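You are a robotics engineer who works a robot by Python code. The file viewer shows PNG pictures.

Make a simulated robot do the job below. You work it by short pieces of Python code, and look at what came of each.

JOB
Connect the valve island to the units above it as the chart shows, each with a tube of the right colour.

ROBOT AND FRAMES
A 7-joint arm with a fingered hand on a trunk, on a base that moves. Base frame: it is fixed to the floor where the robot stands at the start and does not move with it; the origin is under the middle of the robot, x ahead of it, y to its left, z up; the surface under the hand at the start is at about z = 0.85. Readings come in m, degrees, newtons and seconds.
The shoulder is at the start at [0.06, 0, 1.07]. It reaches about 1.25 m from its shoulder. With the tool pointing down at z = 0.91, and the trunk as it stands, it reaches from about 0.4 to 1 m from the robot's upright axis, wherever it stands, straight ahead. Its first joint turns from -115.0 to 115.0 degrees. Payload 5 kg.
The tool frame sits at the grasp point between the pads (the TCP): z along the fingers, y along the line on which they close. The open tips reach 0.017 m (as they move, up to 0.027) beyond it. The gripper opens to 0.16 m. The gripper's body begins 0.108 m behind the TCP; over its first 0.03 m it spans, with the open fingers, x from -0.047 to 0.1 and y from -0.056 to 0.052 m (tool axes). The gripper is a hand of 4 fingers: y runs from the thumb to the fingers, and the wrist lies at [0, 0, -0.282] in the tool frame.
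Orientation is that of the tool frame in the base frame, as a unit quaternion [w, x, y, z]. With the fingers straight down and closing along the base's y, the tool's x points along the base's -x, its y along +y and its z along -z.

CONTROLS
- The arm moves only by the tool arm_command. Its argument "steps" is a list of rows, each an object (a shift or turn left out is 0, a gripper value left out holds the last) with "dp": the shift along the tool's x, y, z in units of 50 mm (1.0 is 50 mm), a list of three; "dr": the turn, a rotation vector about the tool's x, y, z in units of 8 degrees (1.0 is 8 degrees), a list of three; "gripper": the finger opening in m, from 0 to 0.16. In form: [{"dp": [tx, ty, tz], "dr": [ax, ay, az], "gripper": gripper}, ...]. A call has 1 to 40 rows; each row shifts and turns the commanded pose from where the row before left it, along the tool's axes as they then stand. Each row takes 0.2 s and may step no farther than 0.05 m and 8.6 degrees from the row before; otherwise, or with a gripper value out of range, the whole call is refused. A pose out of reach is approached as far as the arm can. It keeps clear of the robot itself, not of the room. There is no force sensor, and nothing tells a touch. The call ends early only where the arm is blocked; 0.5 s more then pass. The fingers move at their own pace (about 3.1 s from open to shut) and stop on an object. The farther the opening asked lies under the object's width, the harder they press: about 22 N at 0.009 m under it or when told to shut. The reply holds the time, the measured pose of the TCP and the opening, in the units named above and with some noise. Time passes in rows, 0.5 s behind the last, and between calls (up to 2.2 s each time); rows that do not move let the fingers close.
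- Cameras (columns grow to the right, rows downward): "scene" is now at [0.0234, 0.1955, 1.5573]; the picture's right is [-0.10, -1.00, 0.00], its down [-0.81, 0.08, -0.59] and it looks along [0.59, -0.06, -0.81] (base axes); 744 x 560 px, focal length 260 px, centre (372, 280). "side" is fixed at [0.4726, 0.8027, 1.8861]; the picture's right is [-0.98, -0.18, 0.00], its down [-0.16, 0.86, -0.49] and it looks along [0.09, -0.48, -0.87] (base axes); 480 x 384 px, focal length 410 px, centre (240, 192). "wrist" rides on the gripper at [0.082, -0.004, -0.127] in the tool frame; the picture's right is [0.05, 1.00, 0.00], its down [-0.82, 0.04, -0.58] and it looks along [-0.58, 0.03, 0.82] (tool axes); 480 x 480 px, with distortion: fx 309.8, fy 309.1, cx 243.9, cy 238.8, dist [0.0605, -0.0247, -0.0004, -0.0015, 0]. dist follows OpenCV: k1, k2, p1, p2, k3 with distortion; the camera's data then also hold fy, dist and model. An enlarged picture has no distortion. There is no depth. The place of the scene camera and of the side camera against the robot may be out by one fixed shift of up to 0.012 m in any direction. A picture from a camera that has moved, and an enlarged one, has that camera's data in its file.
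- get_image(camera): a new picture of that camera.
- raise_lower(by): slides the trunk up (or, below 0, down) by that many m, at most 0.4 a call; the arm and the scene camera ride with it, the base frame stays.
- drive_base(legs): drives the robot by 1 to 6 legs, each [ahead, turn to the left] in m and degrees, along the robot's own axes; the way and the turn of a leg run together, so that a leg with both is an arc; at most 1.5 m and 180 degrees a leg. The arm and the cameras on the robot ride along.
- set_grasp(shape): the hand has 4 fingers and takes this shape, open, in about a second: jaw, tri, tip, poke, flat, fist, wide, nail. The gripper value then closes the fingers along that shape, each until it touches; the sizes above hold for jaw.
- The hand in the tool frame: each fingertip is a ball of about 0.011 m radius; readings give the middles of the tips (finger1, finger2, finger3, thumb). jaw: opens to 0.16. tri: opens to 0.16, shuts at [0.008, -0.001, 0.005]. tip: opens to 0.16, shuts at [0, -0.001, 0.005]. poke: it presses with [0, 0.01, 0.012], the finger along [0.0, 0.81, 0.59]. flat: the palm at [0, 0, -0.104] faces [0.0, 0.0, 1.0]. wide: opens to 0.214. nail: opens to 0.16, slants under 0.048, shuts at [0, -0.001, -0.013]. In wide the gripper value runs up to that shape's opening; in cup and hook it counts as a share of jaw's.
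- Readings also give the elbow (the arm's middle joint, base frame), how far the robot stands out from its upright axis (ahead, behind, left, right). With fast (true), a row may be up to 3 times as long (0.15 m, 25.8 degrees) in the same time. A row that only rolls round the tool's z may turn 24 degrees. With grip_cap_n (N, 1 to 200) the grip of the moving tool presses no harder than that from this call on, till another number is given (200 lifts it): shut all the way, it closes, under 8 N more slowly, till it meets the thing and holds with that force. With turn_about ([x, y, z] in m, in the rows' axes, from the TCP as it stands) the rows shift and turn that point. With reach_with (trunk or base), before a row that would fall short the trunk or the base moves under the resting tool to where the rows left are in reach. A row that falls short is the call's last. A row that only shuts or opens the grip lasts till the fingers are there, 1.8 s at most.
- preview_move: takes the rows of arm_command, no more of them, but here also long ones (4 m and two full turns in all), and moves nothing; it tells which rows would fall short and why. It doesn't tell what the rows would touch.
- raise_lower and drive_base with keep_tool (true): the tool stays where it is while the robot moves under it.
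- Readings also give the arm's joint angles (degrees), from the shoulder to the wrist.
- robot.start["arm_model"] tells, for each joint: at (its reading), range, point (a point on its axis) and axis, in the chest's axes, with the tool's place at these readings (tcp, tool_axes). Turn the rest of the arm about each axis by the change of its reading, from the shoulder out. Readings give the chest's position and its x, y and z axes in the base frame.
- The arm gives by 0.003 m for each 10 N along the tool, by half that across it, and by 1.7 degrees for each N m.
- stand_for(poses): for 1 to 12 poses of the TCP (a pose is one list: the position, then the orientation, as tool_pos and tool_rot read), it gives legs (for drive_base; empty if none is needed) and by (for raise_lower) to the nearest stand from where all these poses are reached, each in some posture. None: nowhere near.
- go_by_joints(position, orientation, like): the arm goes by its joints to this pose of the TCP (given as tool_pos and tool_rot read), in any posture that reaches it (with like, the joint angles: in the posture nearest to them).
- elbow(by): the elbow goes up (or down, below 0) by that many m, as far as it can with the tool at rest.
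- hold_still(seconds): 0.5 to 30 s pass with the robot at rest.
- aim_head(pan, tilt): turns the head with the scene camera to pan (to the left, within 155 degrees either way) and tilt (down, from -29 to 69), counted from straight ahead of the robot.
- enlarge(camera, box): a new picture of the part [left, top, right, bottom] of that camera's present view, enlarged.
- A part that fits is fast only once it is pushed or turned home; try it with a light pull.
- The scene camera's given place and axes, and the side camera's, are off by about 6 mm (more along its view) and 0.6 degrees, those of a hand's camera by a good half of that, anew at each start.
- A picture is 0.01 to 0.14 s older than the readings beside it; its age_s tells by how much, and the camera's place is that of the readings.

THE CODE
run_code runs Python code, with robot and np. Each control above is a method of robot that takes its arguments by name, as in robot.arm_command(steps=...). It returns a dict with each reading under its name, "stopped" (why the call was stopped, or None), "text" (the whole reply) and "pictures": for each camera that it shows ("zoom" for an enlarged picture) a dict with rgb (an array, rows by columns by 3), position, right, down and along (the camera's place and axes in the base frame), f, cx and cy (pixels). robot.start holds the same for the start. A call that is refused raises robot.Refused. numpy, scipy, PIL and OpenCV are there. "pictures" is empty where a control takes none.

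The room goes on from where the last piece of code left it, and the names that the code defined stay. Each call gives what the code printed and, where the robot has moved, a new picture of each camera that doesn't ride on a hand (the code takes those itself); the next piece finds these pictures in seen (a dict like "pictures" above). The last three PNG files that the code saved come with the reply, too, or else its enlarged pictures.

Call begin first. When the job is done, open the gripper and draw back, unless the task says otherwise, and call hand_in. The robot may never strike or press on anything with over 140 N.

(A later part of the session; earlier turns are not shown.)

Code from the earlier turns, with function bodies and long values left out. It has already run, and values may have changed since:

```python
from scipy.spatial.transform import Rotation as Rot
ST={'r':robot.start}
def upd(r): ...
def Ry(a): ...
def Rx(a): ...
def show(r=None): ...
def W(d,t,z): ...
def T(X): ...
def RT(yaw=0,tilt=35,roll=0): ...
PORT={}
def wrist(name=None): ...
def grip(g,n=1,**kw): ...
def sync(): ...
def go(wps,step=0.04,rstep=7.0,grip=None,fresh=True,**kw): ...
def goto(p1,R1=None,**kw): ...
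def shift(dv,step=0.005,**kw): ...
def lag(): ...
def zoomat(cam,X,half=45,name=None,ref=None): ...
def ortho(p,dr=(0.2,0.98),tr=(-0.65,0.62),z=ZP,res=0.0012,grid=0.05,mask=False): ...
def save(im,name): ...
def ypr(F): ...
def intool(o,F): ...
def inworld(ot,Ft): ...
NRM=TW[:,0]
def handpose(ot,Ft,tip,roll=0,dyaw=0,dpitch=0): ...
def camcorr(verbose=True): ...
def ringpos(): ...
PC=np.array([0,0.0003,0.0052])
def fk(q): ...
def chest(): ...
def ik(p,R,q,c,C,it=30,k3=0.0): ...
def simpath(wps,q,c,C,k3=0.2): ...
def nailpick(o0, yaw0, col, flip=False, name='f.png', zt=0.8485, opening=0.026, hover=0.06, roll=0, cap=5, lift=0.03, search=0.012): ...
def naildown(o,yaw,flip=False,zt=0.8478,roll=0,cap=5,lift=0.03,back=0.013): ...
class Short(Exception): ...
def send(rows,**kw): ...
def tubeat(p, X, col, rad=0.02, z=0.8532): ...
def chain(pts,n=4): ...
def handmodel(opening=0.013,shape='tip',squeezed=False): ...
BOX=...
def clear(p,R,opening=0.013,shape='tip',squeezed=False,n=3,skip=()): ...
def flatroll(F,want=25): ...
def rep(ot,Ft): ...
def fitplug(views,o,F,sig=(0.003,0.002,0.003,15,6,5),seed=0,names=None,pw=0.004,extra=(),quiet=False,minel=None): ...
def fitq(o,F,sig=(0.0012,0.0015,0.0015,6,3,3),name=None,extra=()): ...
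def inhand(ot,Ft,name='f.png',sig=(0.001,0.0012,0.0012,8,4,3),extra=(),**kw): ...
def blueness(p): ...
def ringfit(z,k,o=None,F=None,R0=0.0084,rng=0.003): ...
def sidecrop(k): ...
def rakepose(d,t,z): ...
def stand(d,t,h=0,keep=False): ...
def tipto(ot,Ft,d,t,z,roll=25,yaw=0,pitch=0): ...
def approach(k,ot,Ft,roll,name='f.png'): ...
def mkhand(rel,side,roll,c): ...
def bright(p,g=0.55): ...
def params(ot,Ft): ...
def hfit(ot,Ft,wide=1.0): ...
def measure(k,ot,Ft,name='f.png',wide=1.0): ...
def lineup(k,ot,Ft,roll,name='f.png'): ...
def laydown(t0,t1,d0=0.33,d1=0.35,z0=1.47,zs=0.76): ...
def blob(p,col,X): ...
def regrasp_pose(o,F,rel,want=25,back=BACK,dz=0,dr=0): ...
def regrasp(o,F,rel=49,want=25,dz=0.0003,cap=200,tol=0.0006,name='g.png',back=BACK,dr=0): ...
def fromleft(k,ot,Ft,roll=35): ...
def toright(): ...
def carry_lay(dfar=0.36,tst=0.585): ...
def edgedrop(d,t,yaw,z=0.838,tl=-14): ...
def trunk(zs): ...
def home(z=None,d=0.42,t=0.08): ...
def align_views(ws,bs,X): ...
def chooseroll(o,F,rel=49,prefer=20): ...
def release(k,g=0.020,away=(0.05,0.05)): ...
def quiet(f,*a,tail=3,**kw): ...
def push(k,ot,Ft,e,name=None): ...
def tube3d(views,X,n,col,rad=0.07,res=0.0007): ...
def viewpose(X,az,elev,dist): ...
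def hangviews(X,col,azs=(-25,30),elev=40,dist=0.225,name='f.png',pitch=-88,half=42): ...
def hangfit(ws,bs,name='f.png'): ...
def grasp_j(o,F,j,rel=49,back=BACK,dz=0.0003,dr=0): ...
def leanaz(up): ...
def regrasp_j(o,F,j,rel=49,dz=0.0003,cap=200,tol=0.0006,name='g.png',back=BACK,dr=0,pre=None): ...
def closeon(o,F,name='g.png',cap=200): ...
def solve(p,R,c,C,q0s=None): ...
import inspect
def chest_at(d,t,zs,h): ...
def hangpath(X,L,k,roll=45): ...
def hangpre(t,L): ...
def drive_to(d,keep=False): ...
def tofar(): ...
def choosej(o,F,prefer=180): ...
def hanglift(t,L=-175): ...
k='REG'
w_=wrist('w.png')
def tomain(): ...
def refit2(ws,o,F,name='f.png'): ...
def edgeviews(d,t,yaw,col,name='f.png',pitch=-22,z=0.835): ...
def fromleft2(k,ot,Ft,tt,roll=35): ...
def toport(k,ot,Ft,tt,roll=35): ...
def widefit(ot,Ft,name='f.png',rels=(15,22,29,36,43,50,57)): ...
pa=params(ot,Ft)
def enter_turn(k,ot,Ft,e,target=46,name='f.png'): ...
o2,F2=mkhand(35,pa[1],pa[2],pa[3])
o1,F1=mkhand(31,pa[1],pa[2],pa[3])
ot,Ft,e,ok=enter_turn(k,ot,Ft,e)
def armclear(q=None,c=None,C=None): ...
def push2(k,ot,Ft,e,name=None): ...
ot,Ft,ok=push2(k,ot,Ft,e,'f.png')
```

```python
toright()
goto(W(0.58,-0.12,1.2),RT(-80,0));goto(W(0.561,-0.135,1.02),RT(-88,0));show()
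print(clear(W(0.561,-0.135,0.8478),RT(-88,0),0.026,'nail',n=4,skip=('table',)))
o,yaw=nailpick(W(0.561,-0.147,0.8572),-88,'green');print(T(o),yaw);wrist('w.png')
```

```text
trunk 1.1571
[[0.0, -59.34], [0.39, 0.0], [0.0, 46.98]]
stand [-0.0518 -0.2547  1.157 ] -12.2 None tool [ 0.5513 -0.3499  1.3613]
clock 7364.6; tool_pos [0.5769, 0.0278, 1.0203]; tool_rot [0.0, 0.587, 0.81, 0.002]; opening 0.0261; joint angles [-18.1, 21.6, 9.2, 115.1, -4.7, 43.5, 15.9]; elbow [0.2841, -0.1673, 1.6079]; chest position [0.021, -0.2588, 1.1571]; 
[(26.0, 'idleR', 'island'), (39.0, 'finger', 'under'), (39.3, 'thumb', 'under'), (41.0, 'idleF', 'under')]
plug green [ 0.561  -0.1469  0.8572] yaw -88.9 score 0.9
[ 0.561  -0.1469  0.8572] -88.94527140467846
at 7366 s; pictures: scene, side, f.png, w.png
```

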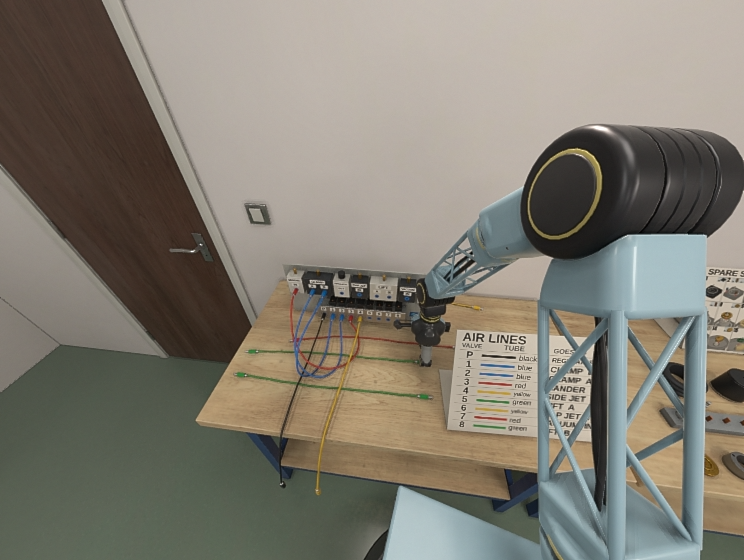

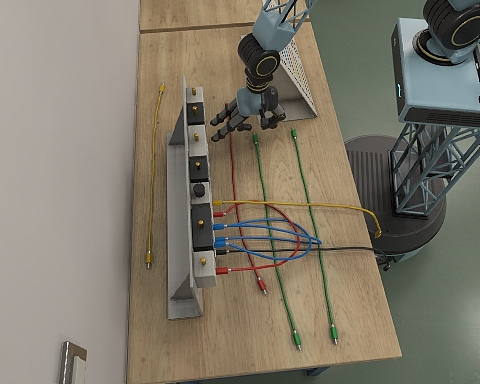

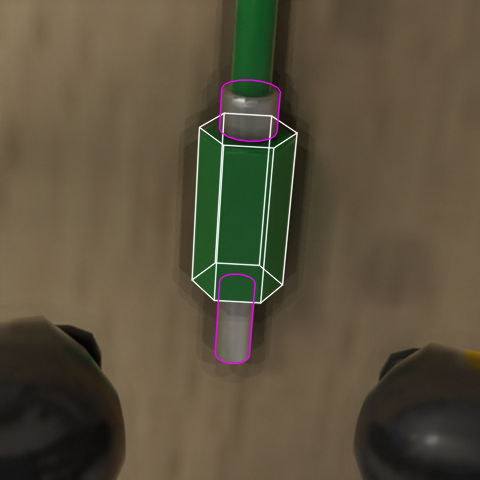

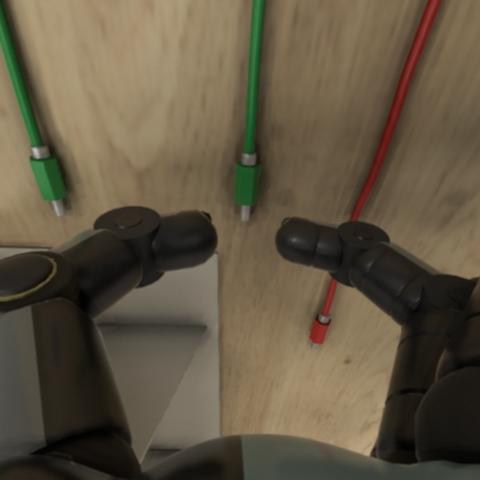

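```python
naildown(o,yaw);a=wrist()['rgb']
wps=[(W(0.575,-0.17,0.93),RT(-88,5)),(W(0.61,-0.25,0.96),RT(-85,8)),(W(0.66,-0.35,0.97),RT(-82,10)),(W(0.68,-0.56,0.99),RT(-85,12))]
for (p,R),(q,m,e_) in zip(wps,simpath(wps,ST['r']['joint angles'],*chest(),k3=0)): print(clear(p,R,0.005,'nail',n=2),armclear(q),e_)
go(wps,step=0.015,rstep=4);show()
save(np.hstack([a,wrist()['rgb']]),'w.png')
```

```text
nail pick: lag [-0.  -0.2  0.3] opening 0.0131 0.0054
[(24.2, 'idleR', 'units'), (29.9, 'idleF', 'units')] [(85, 'chart'), (93, 'units')] 0.0
[(6.2, 'thumb', 'chartb'), (16.8, 'idleR', 'plate')] [(96, 'units'), (119, 'chart')] 0.0
[(30.2, 'thumb', 'chartb'), (83.7, 'cam', 'units')] [(129, 'units'), (154, 'chartb')] 0.0
[(57.7, 'thumb', 'chartb'), (118.1, 'palm', 'chartb')] [(187, 'chartb'), (196, 'chart')] 0.0
clock 7377.9; tool_pos [0.8079, -0.3487, 0.9922]; tool_rot [0.086, 0.562, 0.82, -0.061]; opening 0.005; joint angles [5.9, 36.2, -1.6, 94.4, -14.3, 45.4, -14.6]; elbow [0.4107, -0.2661, 1.5324]; chest position [0.0214, -0.2588, 1.157];
at 7378 s; pictures: scene, side, w.png
```

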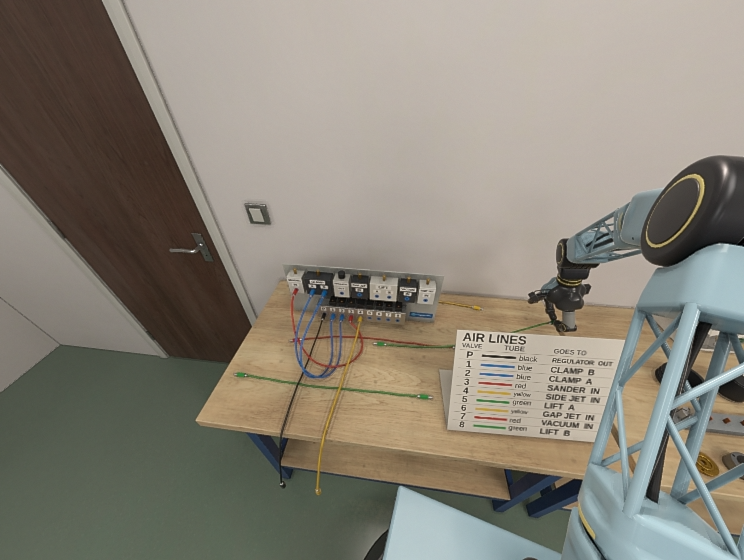

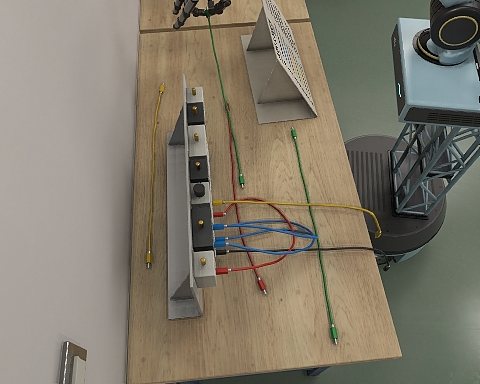

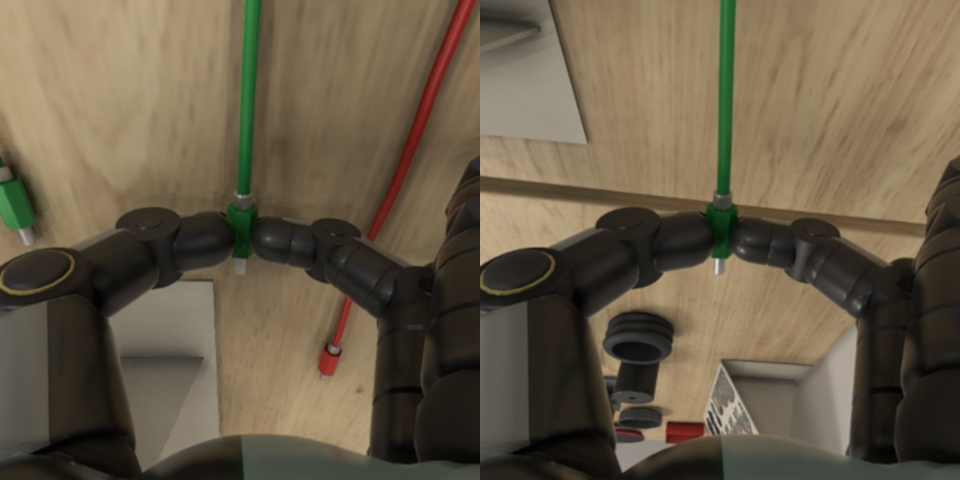

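```python
go([(W(0.67,-0.49,1.14),RT(-90,30))],step=0.02,rstep=4)
upd(robot.raise_lower(by=0.2));upd(robot.raise_lower(by=0.18));sync();print(ST['r']['opening'])
carry_lay()
assert ST['r']['opening']>0.002
edgedrop(0.35,0.583,90,z=0.843,tl=-7)
tomain()
go([(W(0.40,0.30,1.12),RT(25,10)),(W(0.38,0.52,1.0),RT(70,10))])
o,F=edgeviews(0.353,0.583,90,'green');want,dr=chooseroll(o,F)
```

```text
0.005
clock 7418.6; tool_pos [0.1729, 0.6557, 0.8702]; tool_rot [-0.001, 0.799, -0.601, -0.001]; opening 0.0047; joint angles [-77.4, 66.1, 7.5, 46.8, -7.4, 67.3, -108.8]; elbow [0.147, 0.2145, 1.2905]; chest position [0.0212, -0.2595, 1.1265]; 
dropped at edge, opening was 0.0047
[[0.0, -48.49], [-0.38, 0.0], [0.0, 60.76]]
stand [-0.2423  0.0793  1.1272] 0.1 None tool [0.1844 0.4324 1.3489]
clock 7443.3; tool_pos [0.3814, 0.1947, 1.5309]; tool_rot [0.085, -0.139, 0.986, 0.016]; opening 0.034; joint angles [0.2, 10.8, 0.1, 59.3, 0.3, 100.0, -89.9]; elbow [-0.0695, 0.0642, 1.6111]; chest position [-0.2553, 0.0087, 1.1283]; 
trunk 0.7398
blob [0.3611 0.5821 0.8332] [0.0006 0.0006]
fit [0.3625 0.5903 0.8296] [ 81.2 -22.8  14.6] score 0.293
refit [0.362  0.59   0.8292] [ 81.4 -23.   13.9] [0. 0.] 0.36
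roll choice (-20, 0, -16, (19.4, 'finger', 'table'))
at 7459 s; pictures: scene, side, w.png, f.png
```

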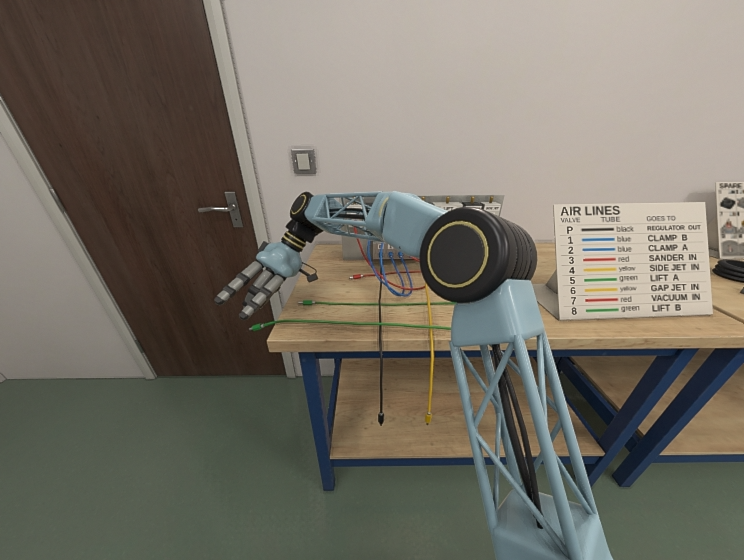

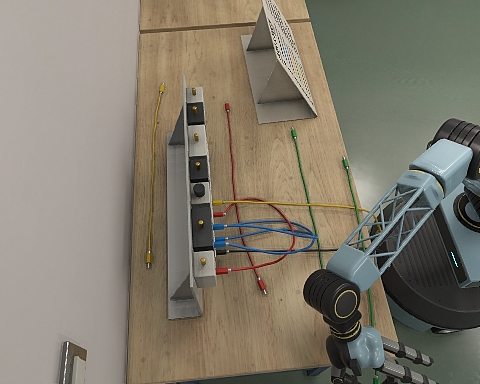

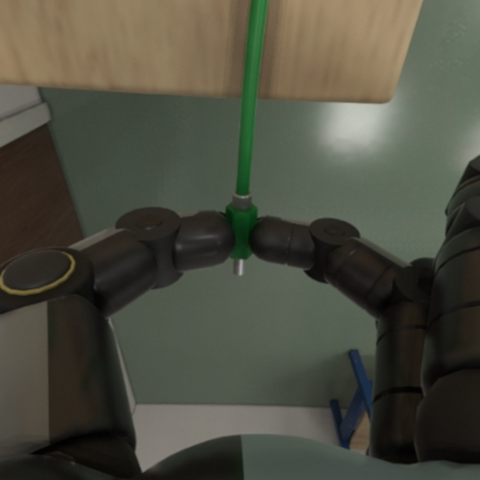

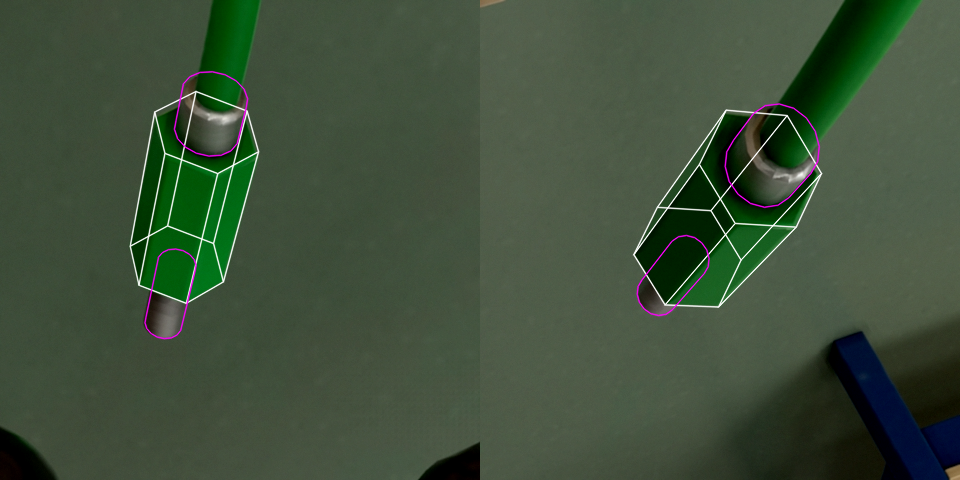

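```python
ot,Ft=regrasp(o,F,want=want,dr=dr)
def tohang(ot,Ft,tt):
    p,R=ST['cmd'];go([(p+W(0,0,0.05),R)],fresh=False,step=0.015)
    go([tipto(ot,Ft,0.39,0.55,1.0,15,72,-8),tipto(ot,Ft,0.44,0.40,1.12,15,42,0),tipto(ot,Ft,0.47,0.30,1.16,15,22,0)],step=0.025,rstep=5)
    upd(robot.elbow(by=0.05));sync();drive_to(-0.50,True)
    go([tipto(ot,Ft,0.43,tt,1.22,10,3,12)],step=0.02,rstep=4);upd(robot.elbow(by=0.05));sync()
    upd(robot.raise_lower(by=0.2));sync()
    go([tipto(ot,Ft,0.34,tt,1.42,10,0,15)],step=0.008,rstep=4);upd(robot.hold_still(seconds=2))
    upd(robot.raise_lower(by=-0.2));sync();show()
def toport(k,ot,Ft,tt,roll=35):
    t=T(PORT[k])[1]
    go([tipto(ot,Ft,0.47,tt,1.13,15,0,8)],step=0.015);upd(robot.elbow(by=0.05));sync();drive_to(-0.25,True)
    wps=[tipto(ot,Ft,0.57,(tt+t)/2,1.08,20,0,0),tipto(ot,Ft,0.62,t-0.02,1.02,30,0),tipto(ot,Ft,0.645,t-0.02,0.935,roll,0),tipto(ot,Ft,0.665,t-0.008,0.908,roll,0)]
    S=simpath(wps,ST['r']['joint angles'],*chest(),k3=0)
    print([(int(q[0]),int(q[5]),int(q[6]),m,float(e)) for q,m,e in S],min(clear(p,R,squeezed=True,n=1) for p,R in wps),min(armclear(q)[0] for q,_,_ in S))
    assert min(armclear(q)[0][0] for q,_,_ in S)>15
    go(wps,step=0.02,rstep=5);show();wrist('w.png');print(armclear())
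    ot,Ft=widefit(ot,Ft);ST['anchor']=params(ot,Ft);return ot,Ft
k='5';tohang(ot,Ft,0.02);ot,Ft=toport(k,ot,Ft,0.02)
```

```text
[(19.6, 'finger', 'table'), (22.9, 'idleR', 'table'), (25.9, 'thumb', 'table')]
  centre err axial 2.4 side 0.6 up -1.3 [ 81.1 -22.5  13.4] lag [-1.6 -0.7  1.6] fit 0.57
  centre err axial 0.2 side 0.0 up -0.5 [ 81.1 -22.5  13.7] lag [-0.7 -0.2  1.1] fit 0.57
closed 0.0101
in hand t=7464 op 0.0101: rel 48.3 side -2.7 roll 27 pinch at [-19.2  -0.2  -0.2] tip [-22.1  -1.1  29.7]
base [-0.5    0.079  0.739] None
clock 7492.4; tool_pos [0.2867, 0.1032, 1.2134]; tool_rot [0.508, -0.118, 0.837, 0.167]; opening 0.01; joint angles [26.3, 1.1, 14.8, 82.2, 31.8, 38.4, -115.5]; elbow [-0.3915, -0.0466, 1.235]; chest position [-0.502, -0.0638, 0.7396]; 
base [-0.401  0.079  0.739] None
[(20, 47, -100, 42, 0.0001), (23, 42, -103, 42, 0.0), (27, 35, -110, 35, 0.0), (25, 33, -111, 33, 0.0)] [(34.6, 'thumb', 'table')] (58, 'chart')
clock 7502.8; tool_pos [0.5868, 0.2268, 0.9104]; tool_rot [0.353, -0.023, 0.873, 0.335]; opening 0.0098; joint angles [25.1, 35.7, 24.8, 70.3, 36.4, 33.3, -110.7]; elbow [-0.0299, -0.0528, 1.1195]; chest position [-0.4069, -0.0364, 0.7389]; 
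[(73, 'chart'), (122, 'table')]
[(np.float64(0.58), 36), (np.float64(0.58), 43), (np.float64(0.51), 29), (np.float64(0.4), 57), (np.float64(0.36), 50), (np.float64(0.27), 15), (np.float64(0.25), 22)]
in hand t=7503 op 0.0098: rel 38.5 side -1.6 roll 27 pinch at [-19.6   0.1   0.1] tip [-26.1  -0.8  26. ]
at 7504 s; pictures: scene, side, g.png, w.png, f.png
```

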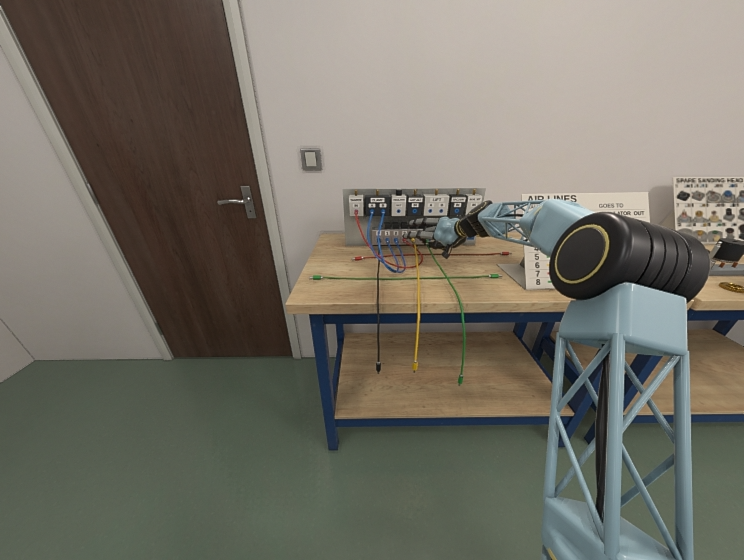

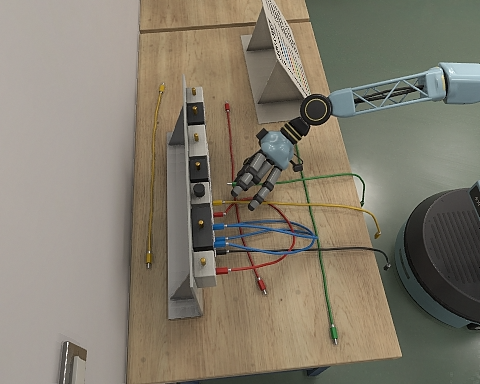

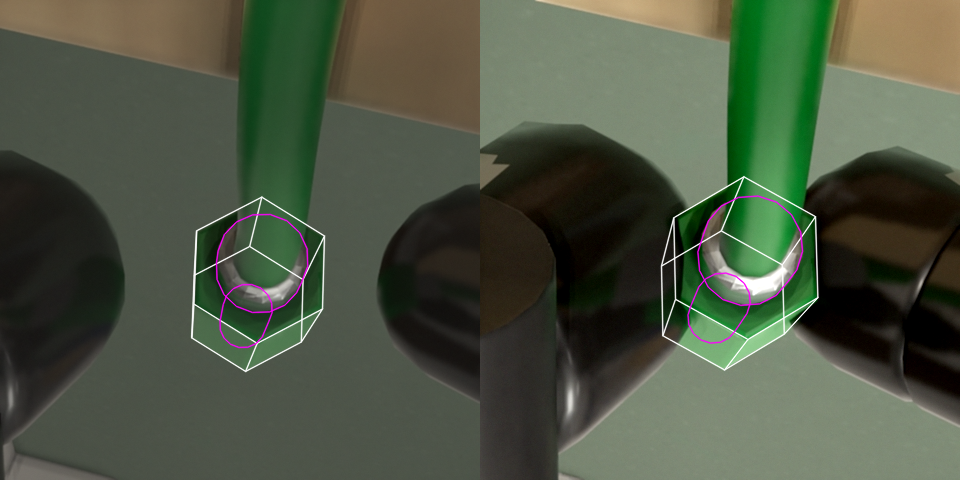

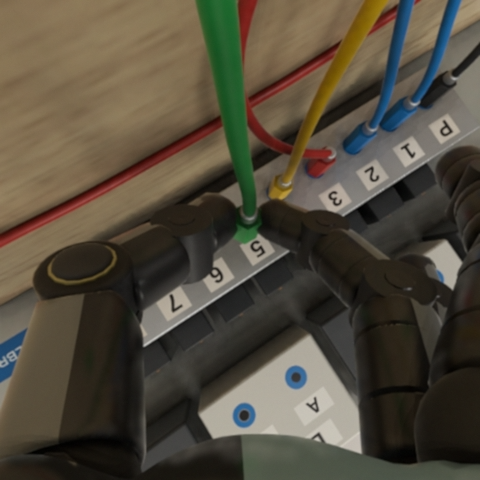

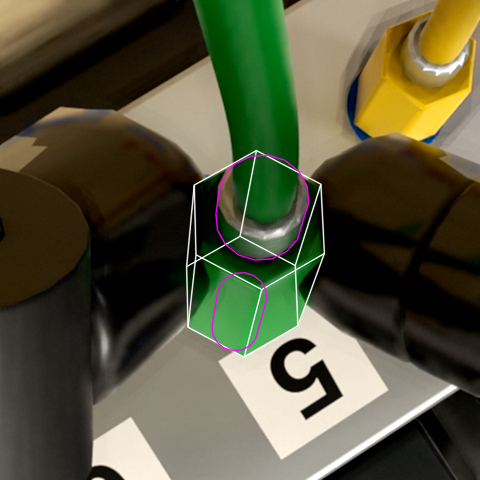

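```python
ot,Ft,e=lineup(k,ot,Ft,40);show();print(armclear())
```

```text
clear [(4.2, 'idleF', 'coils'), (7.6, 'thumb', 'island')] [(-2.5, 'idleF', 'units')]
 tip [-9.3  0.  -0.6] yp [-0.1 -1. ] ring [-0.3 -0. ] 49 0.66 lag [ 0.6 -0.1 -1. ] fit 0.61 rel 38.1 side -1.5 up 0.1
 tip [-3.9 -0.1  0.6] yp [-0.2 -0.7] ring [-0.3 -1.4] 41 0.66 lag [ 0.3 -0.2 -2. ] fit 0.62 rel 37.9 side -1.5 up 0.1
 tip [-3.9 -0.2  0.7] yp [-0.3 -0.6] ring [-0.4 -1.8] 40 0.64 lag [ 0.3 -0.3 -1.8] fit 0.62 rel 37.8 side -1.4 up 0.1
 tip [-3.9 -0.1  0.7] yp [-0.3 -0.6] ring [-0.4 -1.8] 40 0.64 lag [ 0.3 -0.5 -1.2] fit 0.62 rel 37.8 side -1.4 up 0.1
 tip [-3.9 -0.2  0.4] yp [-0.3 -0.6] ring [-0.4 -1.7] 41 0.64 lag [ 0.3 -0.6 -0.9] fit 0.63 rel 37.8 side -1.4 up 0.1
clock 7508.9; tool_pos [0.6227, 0.2447, 0.897]; tool_rot [0.255, -0.022, 0.894, 0.367]; opening 0.0099; joint angles [19.2, 47.0, 19.7, 47.8, 30.7, 53.5, -97.9]; elbow [0.0418, -0.0264, 1.0513]; chest position [-0.407, -0.0364, 0.7389]; 
[(57, 'chart'), (119, 'units')]
at 7509 s; pictures: scene, side, f.png
```

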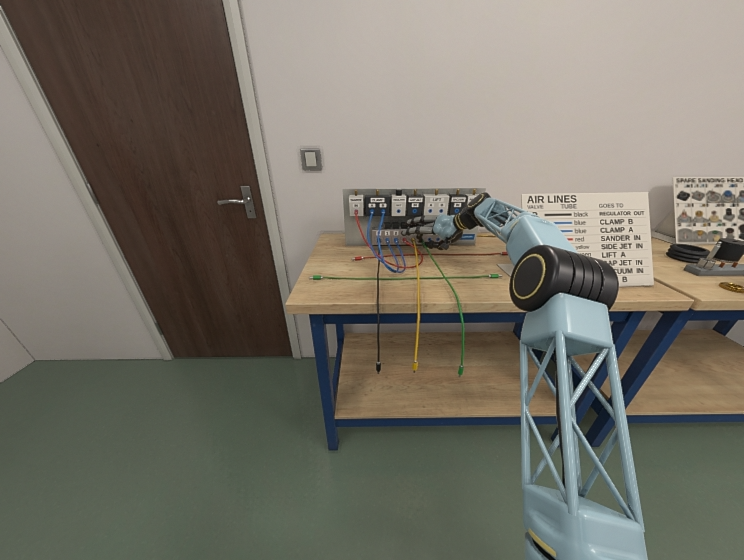

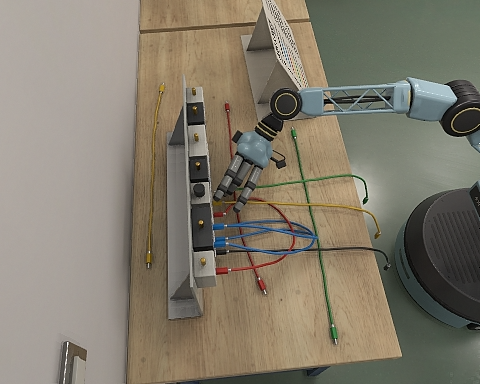

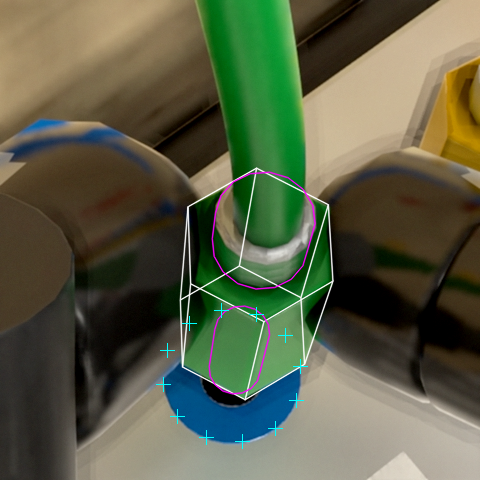

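```python
def finish(k,ot,Ft,e,out=(0.56,0.06,1.06)):
    ot,Ft,e,ok=enter_turn(k,ot,Ft,e)
    if ok: ot,Ft,ok=push2(k,ot,Ft,e,'f.png')
    if ok:
        release(k,away=(0.025,0.02));print(armclear());go([(W(*out),RT(0,35,15))],step=0.025);z=zoomat('side',PORT[k]-NRM*0.02,32,'s.png');wrist('w.png')
    return ot,Ft,ok
ot,Ft,ok=finish(k,ot,Ft,e)
```

```text
tip [ 3.5 -0.1  0.1] yp [-0.4  0.2] ring [ 0.4 -0.9] 38 0.74 lag [-0.2  0.3 -0.7] fit 0.62 rel 37.1 side -1.0 up 0.0
 tip [6.6 0.1 0.2] yp [-0.6 -0.2] ring [-0.2  0.2] 36 0.63 lag [-0.9 -0.1  0.6] fit 0.62 rel 37.3 side -1.2 up 0.1
 tip [9.5 0.3 0.1] yp [-1.8  0.7] ring [ 0.3 -0.3] 33 0.61 lag [ 1.8  1.2 -0.5] fit 0.65 rel 39.5 side -1.7 up 0.1
 tip [9.4 0.2 0.2] yp [-2.4  1.1] ring [ 0.4 -0.5] 30 0.6 lag [ 1.8  1.4 -0.8] fit 0.65 rel 42.8 side -1.7 up 0.2
 tip [ 7.6 -0.1  0.5] yp [-2.5  2.4] ring [-0.1  0.6] 28 0.6 lag [ 0.1  0.7 -0.2] fit 0.64 rel 45.0 side -1.1 up 0.2
 tip [9.3 0.  0.4] yp [-1.6  1. ] ring [0.7 0.7] 24 0.61 lag [-1.1  1.7 -0.2] fit 0.66 rel 46.5 side -1.4 up 0.2
 tip [10.5 -0.1  0.3] yp [-0.7 -0.1] ring [ 0.  -1.2] 21 0.61 lag [-1.9  0.9 -1.8] fit 0.67 rel 47.8 side -1.3 up 0.2
 tip [11.2 -0.   0.3] yp [-0.6 -0.3] ring [ 0.3 -0.3] 20 0.64 lag [-3.2  1.5 -0.8] fit 0.67 rel 47.9 side -1.2 up 0.2
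 tip [13.5 -0.1  0.3] yp [-0.4 -0.5] ring [ 0.4 -0.6] 16 0.67 lag [-2.9  1.5 -0.8] fit 0.66 rel 48.3 side -1.3 up 0.2
 tip [15.1 -0.1  0.3] yp [-0.5  0.1] ring [-0.8 -0.7] 16 0.63 lag [-3.3  0.4 -1.1] fit 0.66 rel 47.7 side -0.9 up 0.3
 tip [15.4  0.   0.3] yp [-0.2  0.1] ring [-0.8 -0.7] 14 0.63 lag [-4.9  0.6 -0.9] fit 0.66 rel 47.8 side -1.0 up 0.4
 tip [16.4  0.1  0.2] yp [-0.3 -0.2] ring [ 0.2 -0.7] 16 0.65 lag [-5.8  1.5 -1. ] fit 0.65 rel 47.8 side -1.0 up 0.5
 tip [16.8  0.2  0.2] yp [-0.2 -0.2] ring [ 0.1 -0.7] 15 0.66 lag [-7.4  1.4 -0.9] fit 0.66 rel 48.0 side -1.1 up 0.5
seated
pull lag 1.4 came back 1.7
[(51, 'chart'), (128, 'table')]
at 7535 s; pictures: scene, side, f.png, s.png, w.png
```

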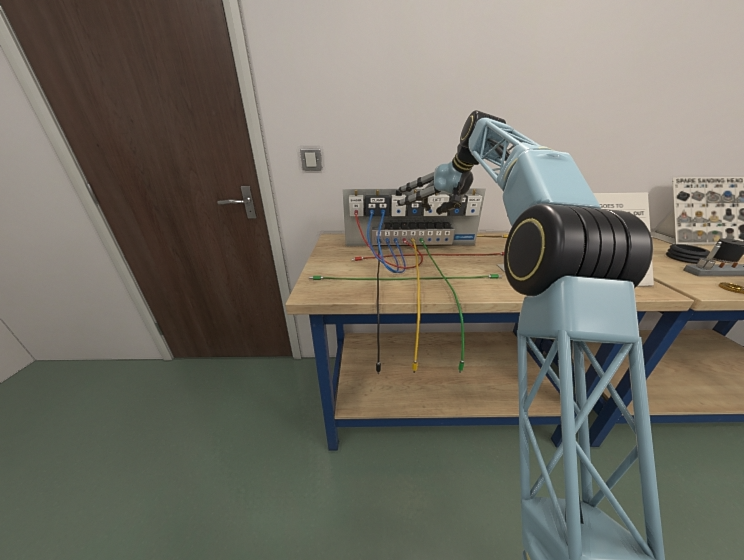

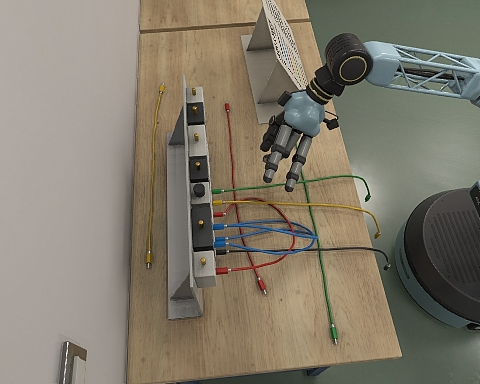

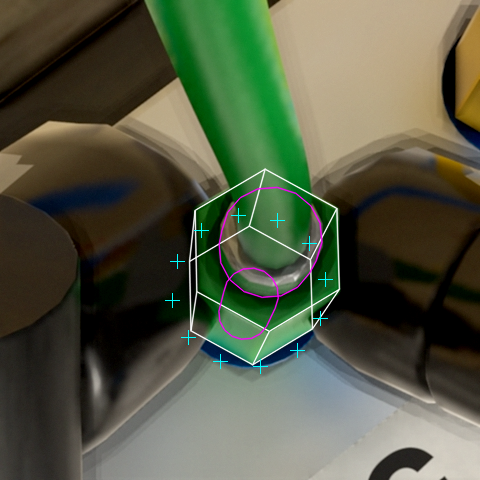

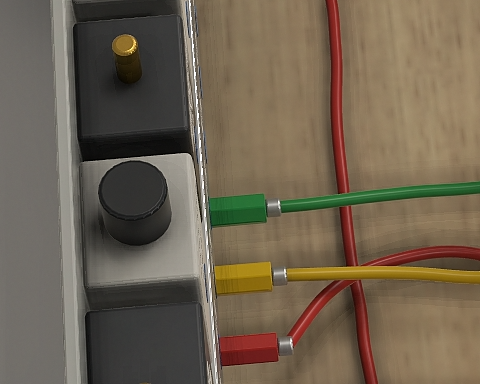

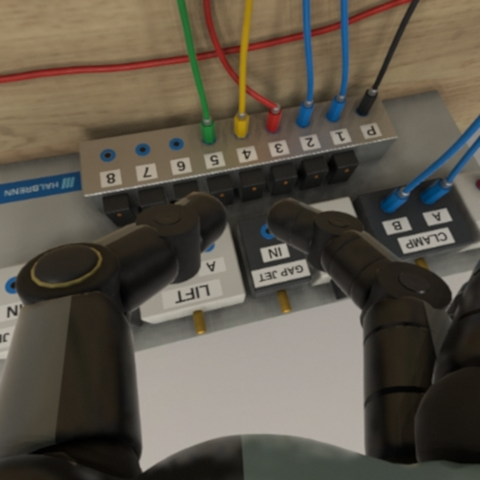

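```python
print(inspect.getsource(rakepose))
goto(W(0.40,0.1,1.12),RT(0,20));upd(robot.elbow(by=0.05));sync();drive_to(-0.25)
toright()
upd(robot.set_grasp(shape='jaw'));grip(0.16,2)
goto(W(0.70,-0.38,1.2),RT(-70,0));p,R=rakepose(0.885,-0.368,0.8625);print(T(p),ST['r']['fingertips'])
goto(p+W(-0.02,0,0.1),R);show()
w_=wrist('w.png');save(ortho(w_,(0.60,0.96),(-0.52,-0.16),res=0.0007),'f.png')
```

```text
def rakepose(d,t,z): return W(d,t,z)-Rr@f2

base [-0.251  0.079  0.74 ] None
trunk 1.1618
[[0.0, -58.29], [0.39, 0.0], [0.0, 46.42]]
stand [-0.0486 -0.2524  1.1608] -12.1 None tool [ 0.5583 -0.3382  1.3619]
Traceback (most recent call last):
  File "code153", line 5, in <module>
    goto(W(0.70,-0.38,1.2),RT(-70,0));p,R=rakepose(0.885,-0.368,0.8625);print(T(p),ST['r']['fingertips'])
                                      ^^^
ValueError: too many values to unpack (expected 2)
at 7564 s; pictures: scene, side
```

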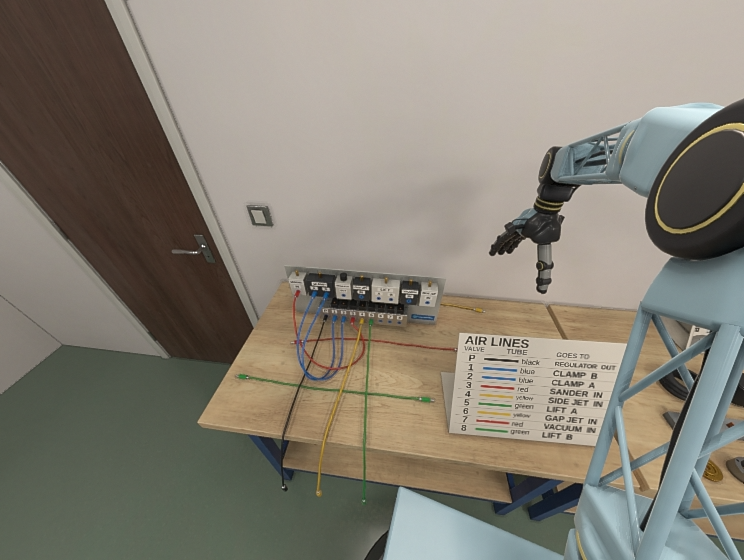

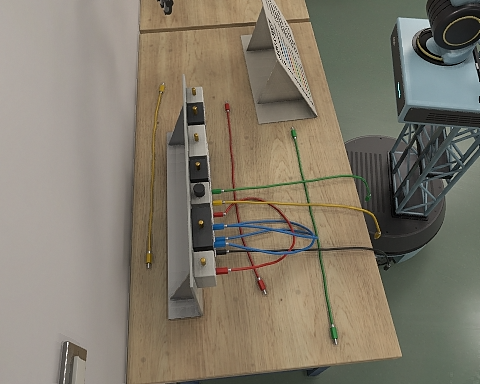

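```python
Rr=RT(-90,0,-3);f2=np.array([0,0.091,0.006]);print(ST['r']['fingertips'])
p=rakepose(0.885,-0.368,0.8625);print(T(p),T(p+Rr@np.array([0,-0.093,0.004])))
goto(p+W(-0.01,0,0.09),Rr);show()
w_=wrist('w.png');save(ortho(w_,(0.60,0.96),(-0.52,-0.16),res=0.0007),'f.png')
```

```text
[[0.0301, 0.0908, 0.0066], [0.0004, 0.0907, 0.0068], [-0.0298, 0.0908, 0.0064], [0.0, -0.093, 0.0039]]
[ 0.7944 -0.368   0.8733] [ 0.7014 -0.368   0.8741]
clock 7565.6; tool_pos [0.8563, -0.1338, 0.9639]; tool_rot [-0.019, 0.601, 0.798, -0.019]; opening 0.1595; joint angles [-7.3, 46.8, -4.7, 78.1, 3.9, 58.3, -10.0]; elbow [0.4699, -0.1756, 1.4721]; chest position [0.0238, -0.2558, 1.1608];
at 7566 s; pictures: scene, side, w.png, f.png
```

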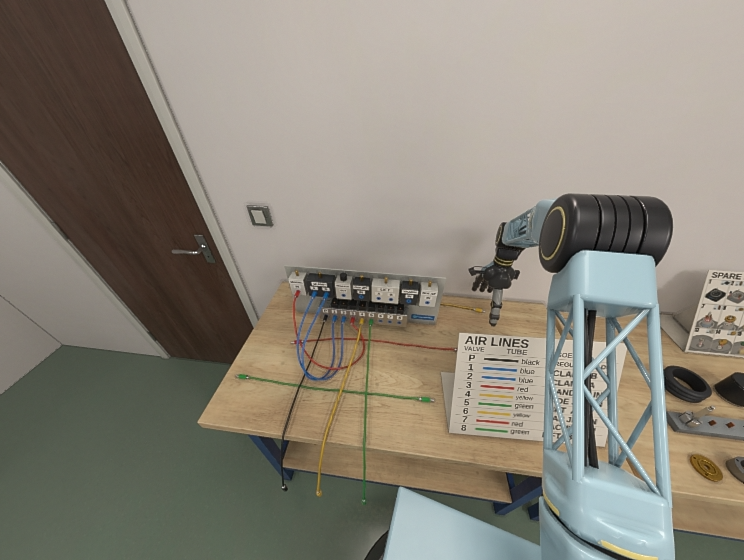

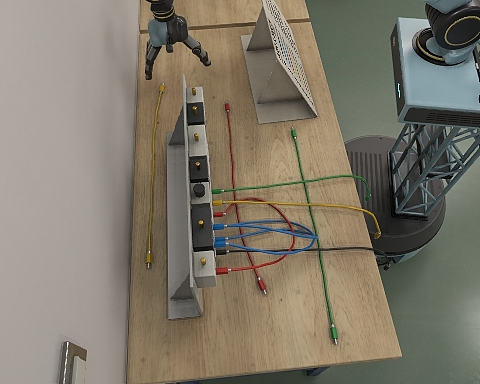

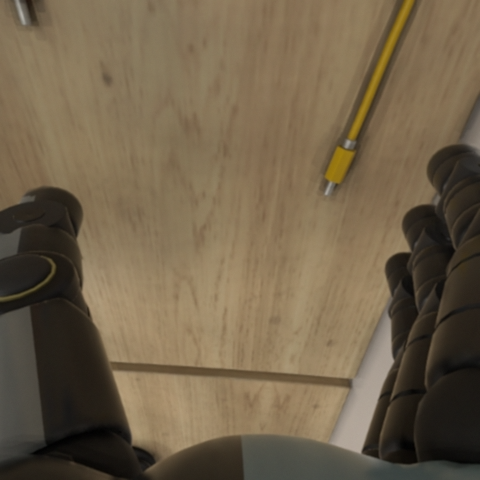

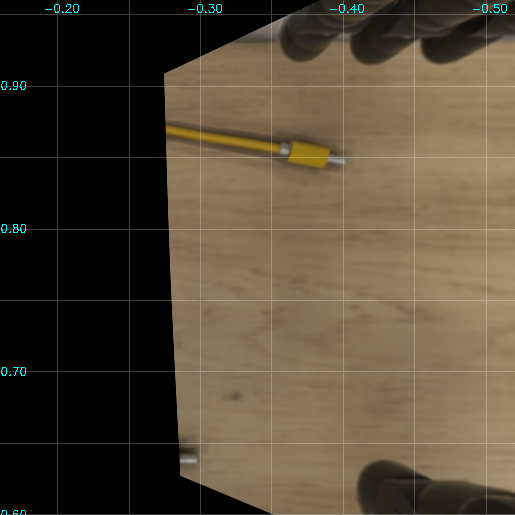

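```python
goto(rakepose(0.888,-0.347,0.89),Rr,step=0.02);goto(rakepose(0.888,-0.347,0.8635),Rr,step=0.006);print(lag())
go([(rakepose(0.83,-0.347,0.8628),Rr),(rakepose(0.765,-0.335,0.8628),Rr)],step=0.01,fresh=False);print(lag())
go([(rakepose(0.775,-0.335,0.875),Rr),(rakepose(0.80,-0.36,0.98),Rr)],step=0.02,fresh=False)
upd(robot.set_grasp(shape='nail'));grip(0.026,2)
w_=wrist('w.png');save(ortho(w_,(0.60,0.96),(-0.52,-0.16),res=0.0007),'f.png')
```

```text
(array([ 0.4473, -1.3899, -1.3543]), array([-0.1308, -0.5242,  0.2659]))
(array([ 0.8612, -1.1997, -0.6543]), array([-0.0392, -0.4555,  0.2635]))
at 7577 s; pictures: scene, side, w.png, f.png
```

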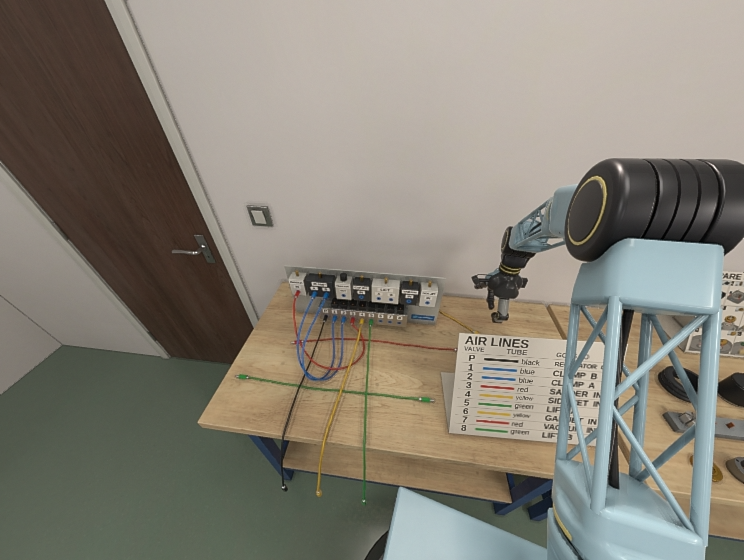

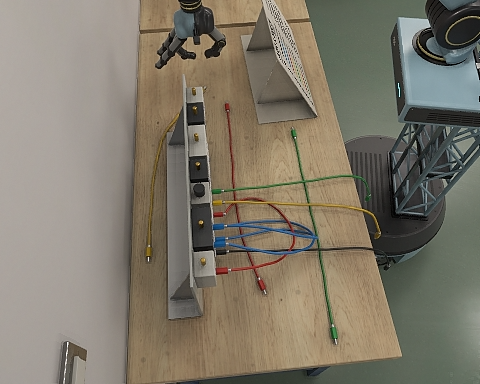

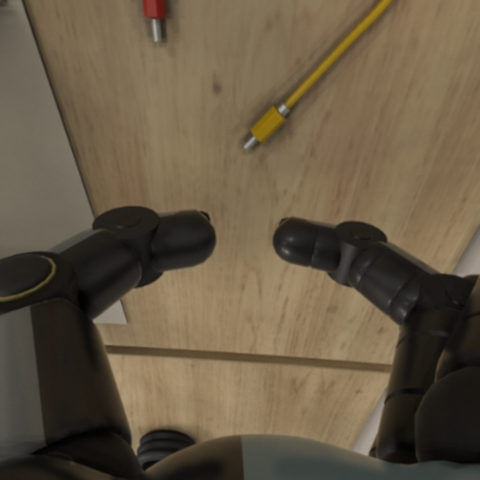

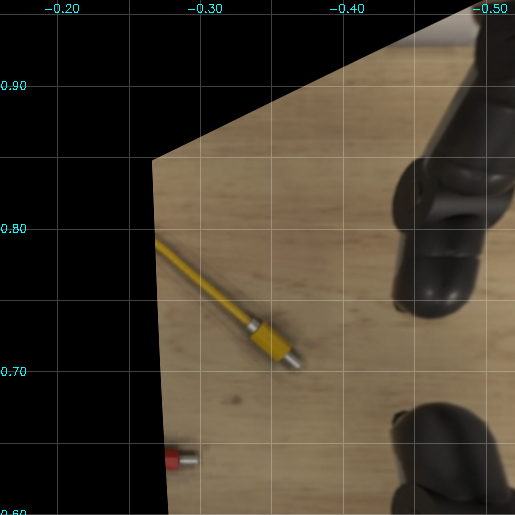

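```python
goto(W(0.72,-0.35,0.97),RT(-131,0))
o,yaw=nailpick(W(0.711,-0.359,0.8572),-131,'yellow');print(T(o),yaw)
naildown(o,yaw);a=wrist()['rgb'];assert ST['r']['opening']>0.002
wps=[(W(0.73,-0.45,0.94),RT(-115,5)),(W(0.75,-0.58,1.04),RT(-100,15)),(W(0.76,-0.66,1.15),RT(-95,28))]
for (p,R),(q,m,e_) in zip(wps,simpath(wps,ST['r']['joint angles'],*chest(),k3=0)): print(clear(p,R,0.005,'nail',n=2),armclear(q),e_)
go(wps,step=0.018,rstep=4);b=robot.get_image(camera='side')['pictures']['side']['rgb']
upd(robot.raise_lower(by=0.2));upd(robot.raise_lower(by=0.18));sync();show()
save(np.hstack([a,wrist()['rgb'],np.pad(b,((0,96),(0,0),(0,0)))]),'w.png')
```

```text
plug yellow [ 0.7138 -0.3581  0.8572] yaw -131.1 score 0.86
[ 0.7138 -0.3581  0.8572] -131.10557837708456
nail pick: lag [0.  0.7 0.7] opening 0.0115 0.0056
[(73.7, 'idleR', 'wall'), (91.0, 'idleR', 'table')] [(185, 'chartb'), (199, 'chart')] 0.0
[(51.4, 'idleR', 'wall'), (61.5, 'idleF', 'wall')] [(251, 'chart'), (268, 'chartb')] 0.0
[(42.8, 'idleR', 'wall'), (47.4, 'idleF', 'wall')] [(290, 'chart'), (346, 'chartb')] 0.0
clock 7597.2; tool_pos [0.9149, -0.4205, 1.5272]; tool_rot [0.186, 0.619, 0.747, -0.153]; opening 0.0052; joint angles [-5.1, 42.3, -21.8, 68.7, -13.6, 63.3, -11.6]; elbow [0.4476, -0.2077, 1.8804]; chest position [0.0229, -0.2559, 1.5385];
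at 7598 s; pictures: scene, side, f.png, w.png
```

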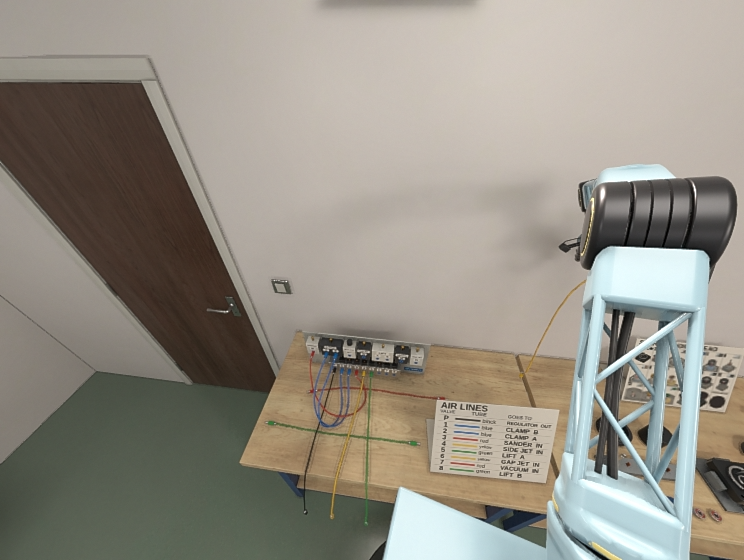

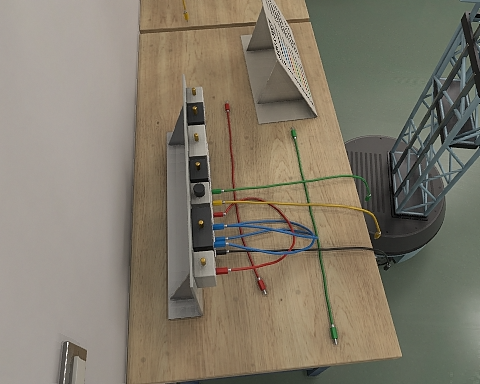

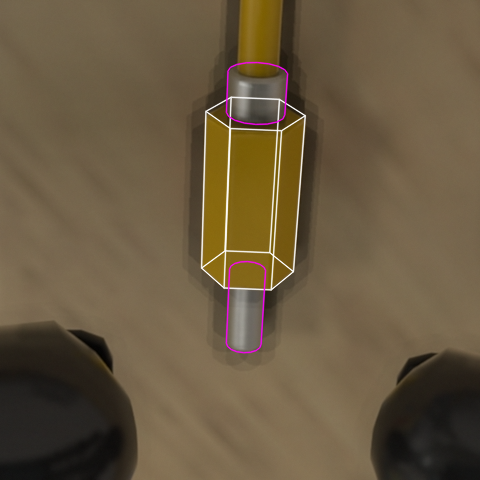

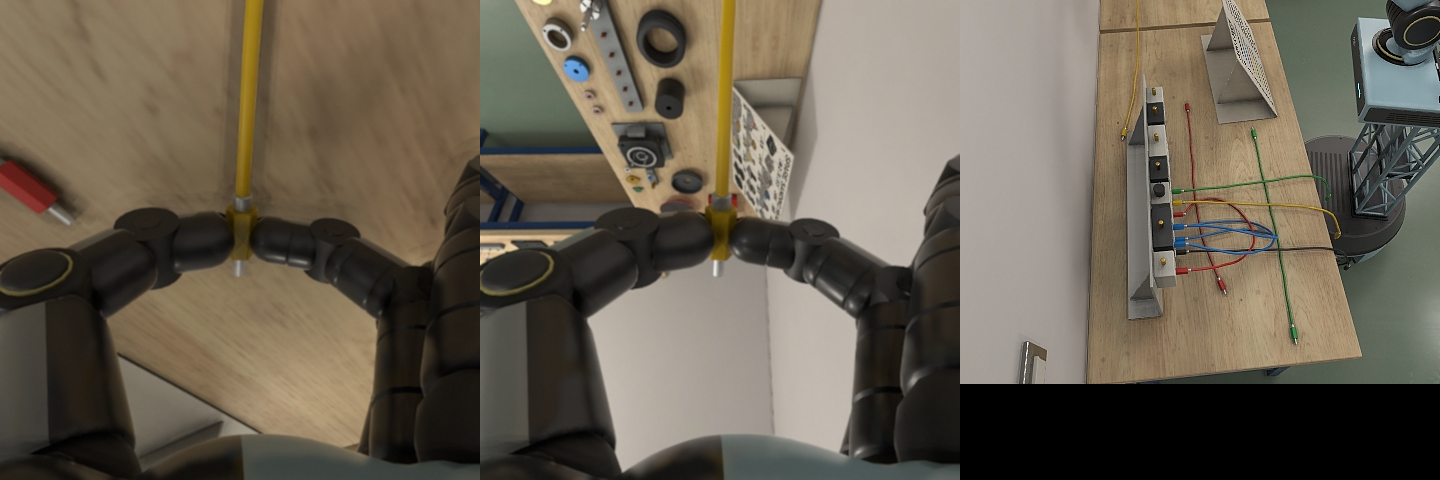

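```python
sc1=robot.get_image(camera='scene')['pictures']['scene']
zA=zoomat('scene',W(0.42,-0.22,1.0),55,ref=sc1)
go([(W(0.70,-0.52,1.53),RT(-90,30))],step=0.02,rstep=4)
carry_lay(dfar=0.375)
assert ST['r']['opening']>0.002
edgedrop(0.355,0.583,90,z=0.843,tl=-7)
zB=zoomat('scene',W(0.42,-0.22,1.0),75)
tomain()
zC=zoomat('scene',W(0.42,-0.22,1.0),75);zD=zoomat('side',W(0.42,-0.30,1.0),75)
save(np.hstack([zA['rgb'],zB['rgb']]),'f.png');save(np.hstack([zC['rgb'],np.pad(zD['rgb'],((0,560-384),(0,0),(0,0)))]),'g.png')
```

```text
clock 7635.6; tool_pos [0.1746, 0.6569, 0.8713]; tool_rot [-0.003, 0.801, -0.599, -0.002]; opening 0.0053; joint angles [-82.5, 65.2, -5.7, 48.7, 5.8, 65.8, -114.4]; elbow [0.1165, 0.2181, 1.3034]; chest position [0.0259, -0.254, 1.1287]; 
dropped at edge, opening was 0.0052
[[0.0, -47.87], [-0.38, 0.0], [0.0, 59.95]]
stand [-0.2345  0.083   1.1324] -0.6 None tool [0.1908 0.4282 1.3525]
clock 7661.5; tool_pos [0.3801, 0.1945, 1.5306]; tool_rot [0.083, -0.14, 0.987, 0.013]; opening 0.034; joint angles [-1.2, 9.5, -1.1, 61.5, 0.4, 99.3, -90.3]; elbow [-0.0714, 0.0625, 1.6178]; chest position [-0.2482, 0.0139, 1.1325]; 
trunk 0.7408
at 7671 s; pictures: scene, side, w.png, f.png, g.png
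```

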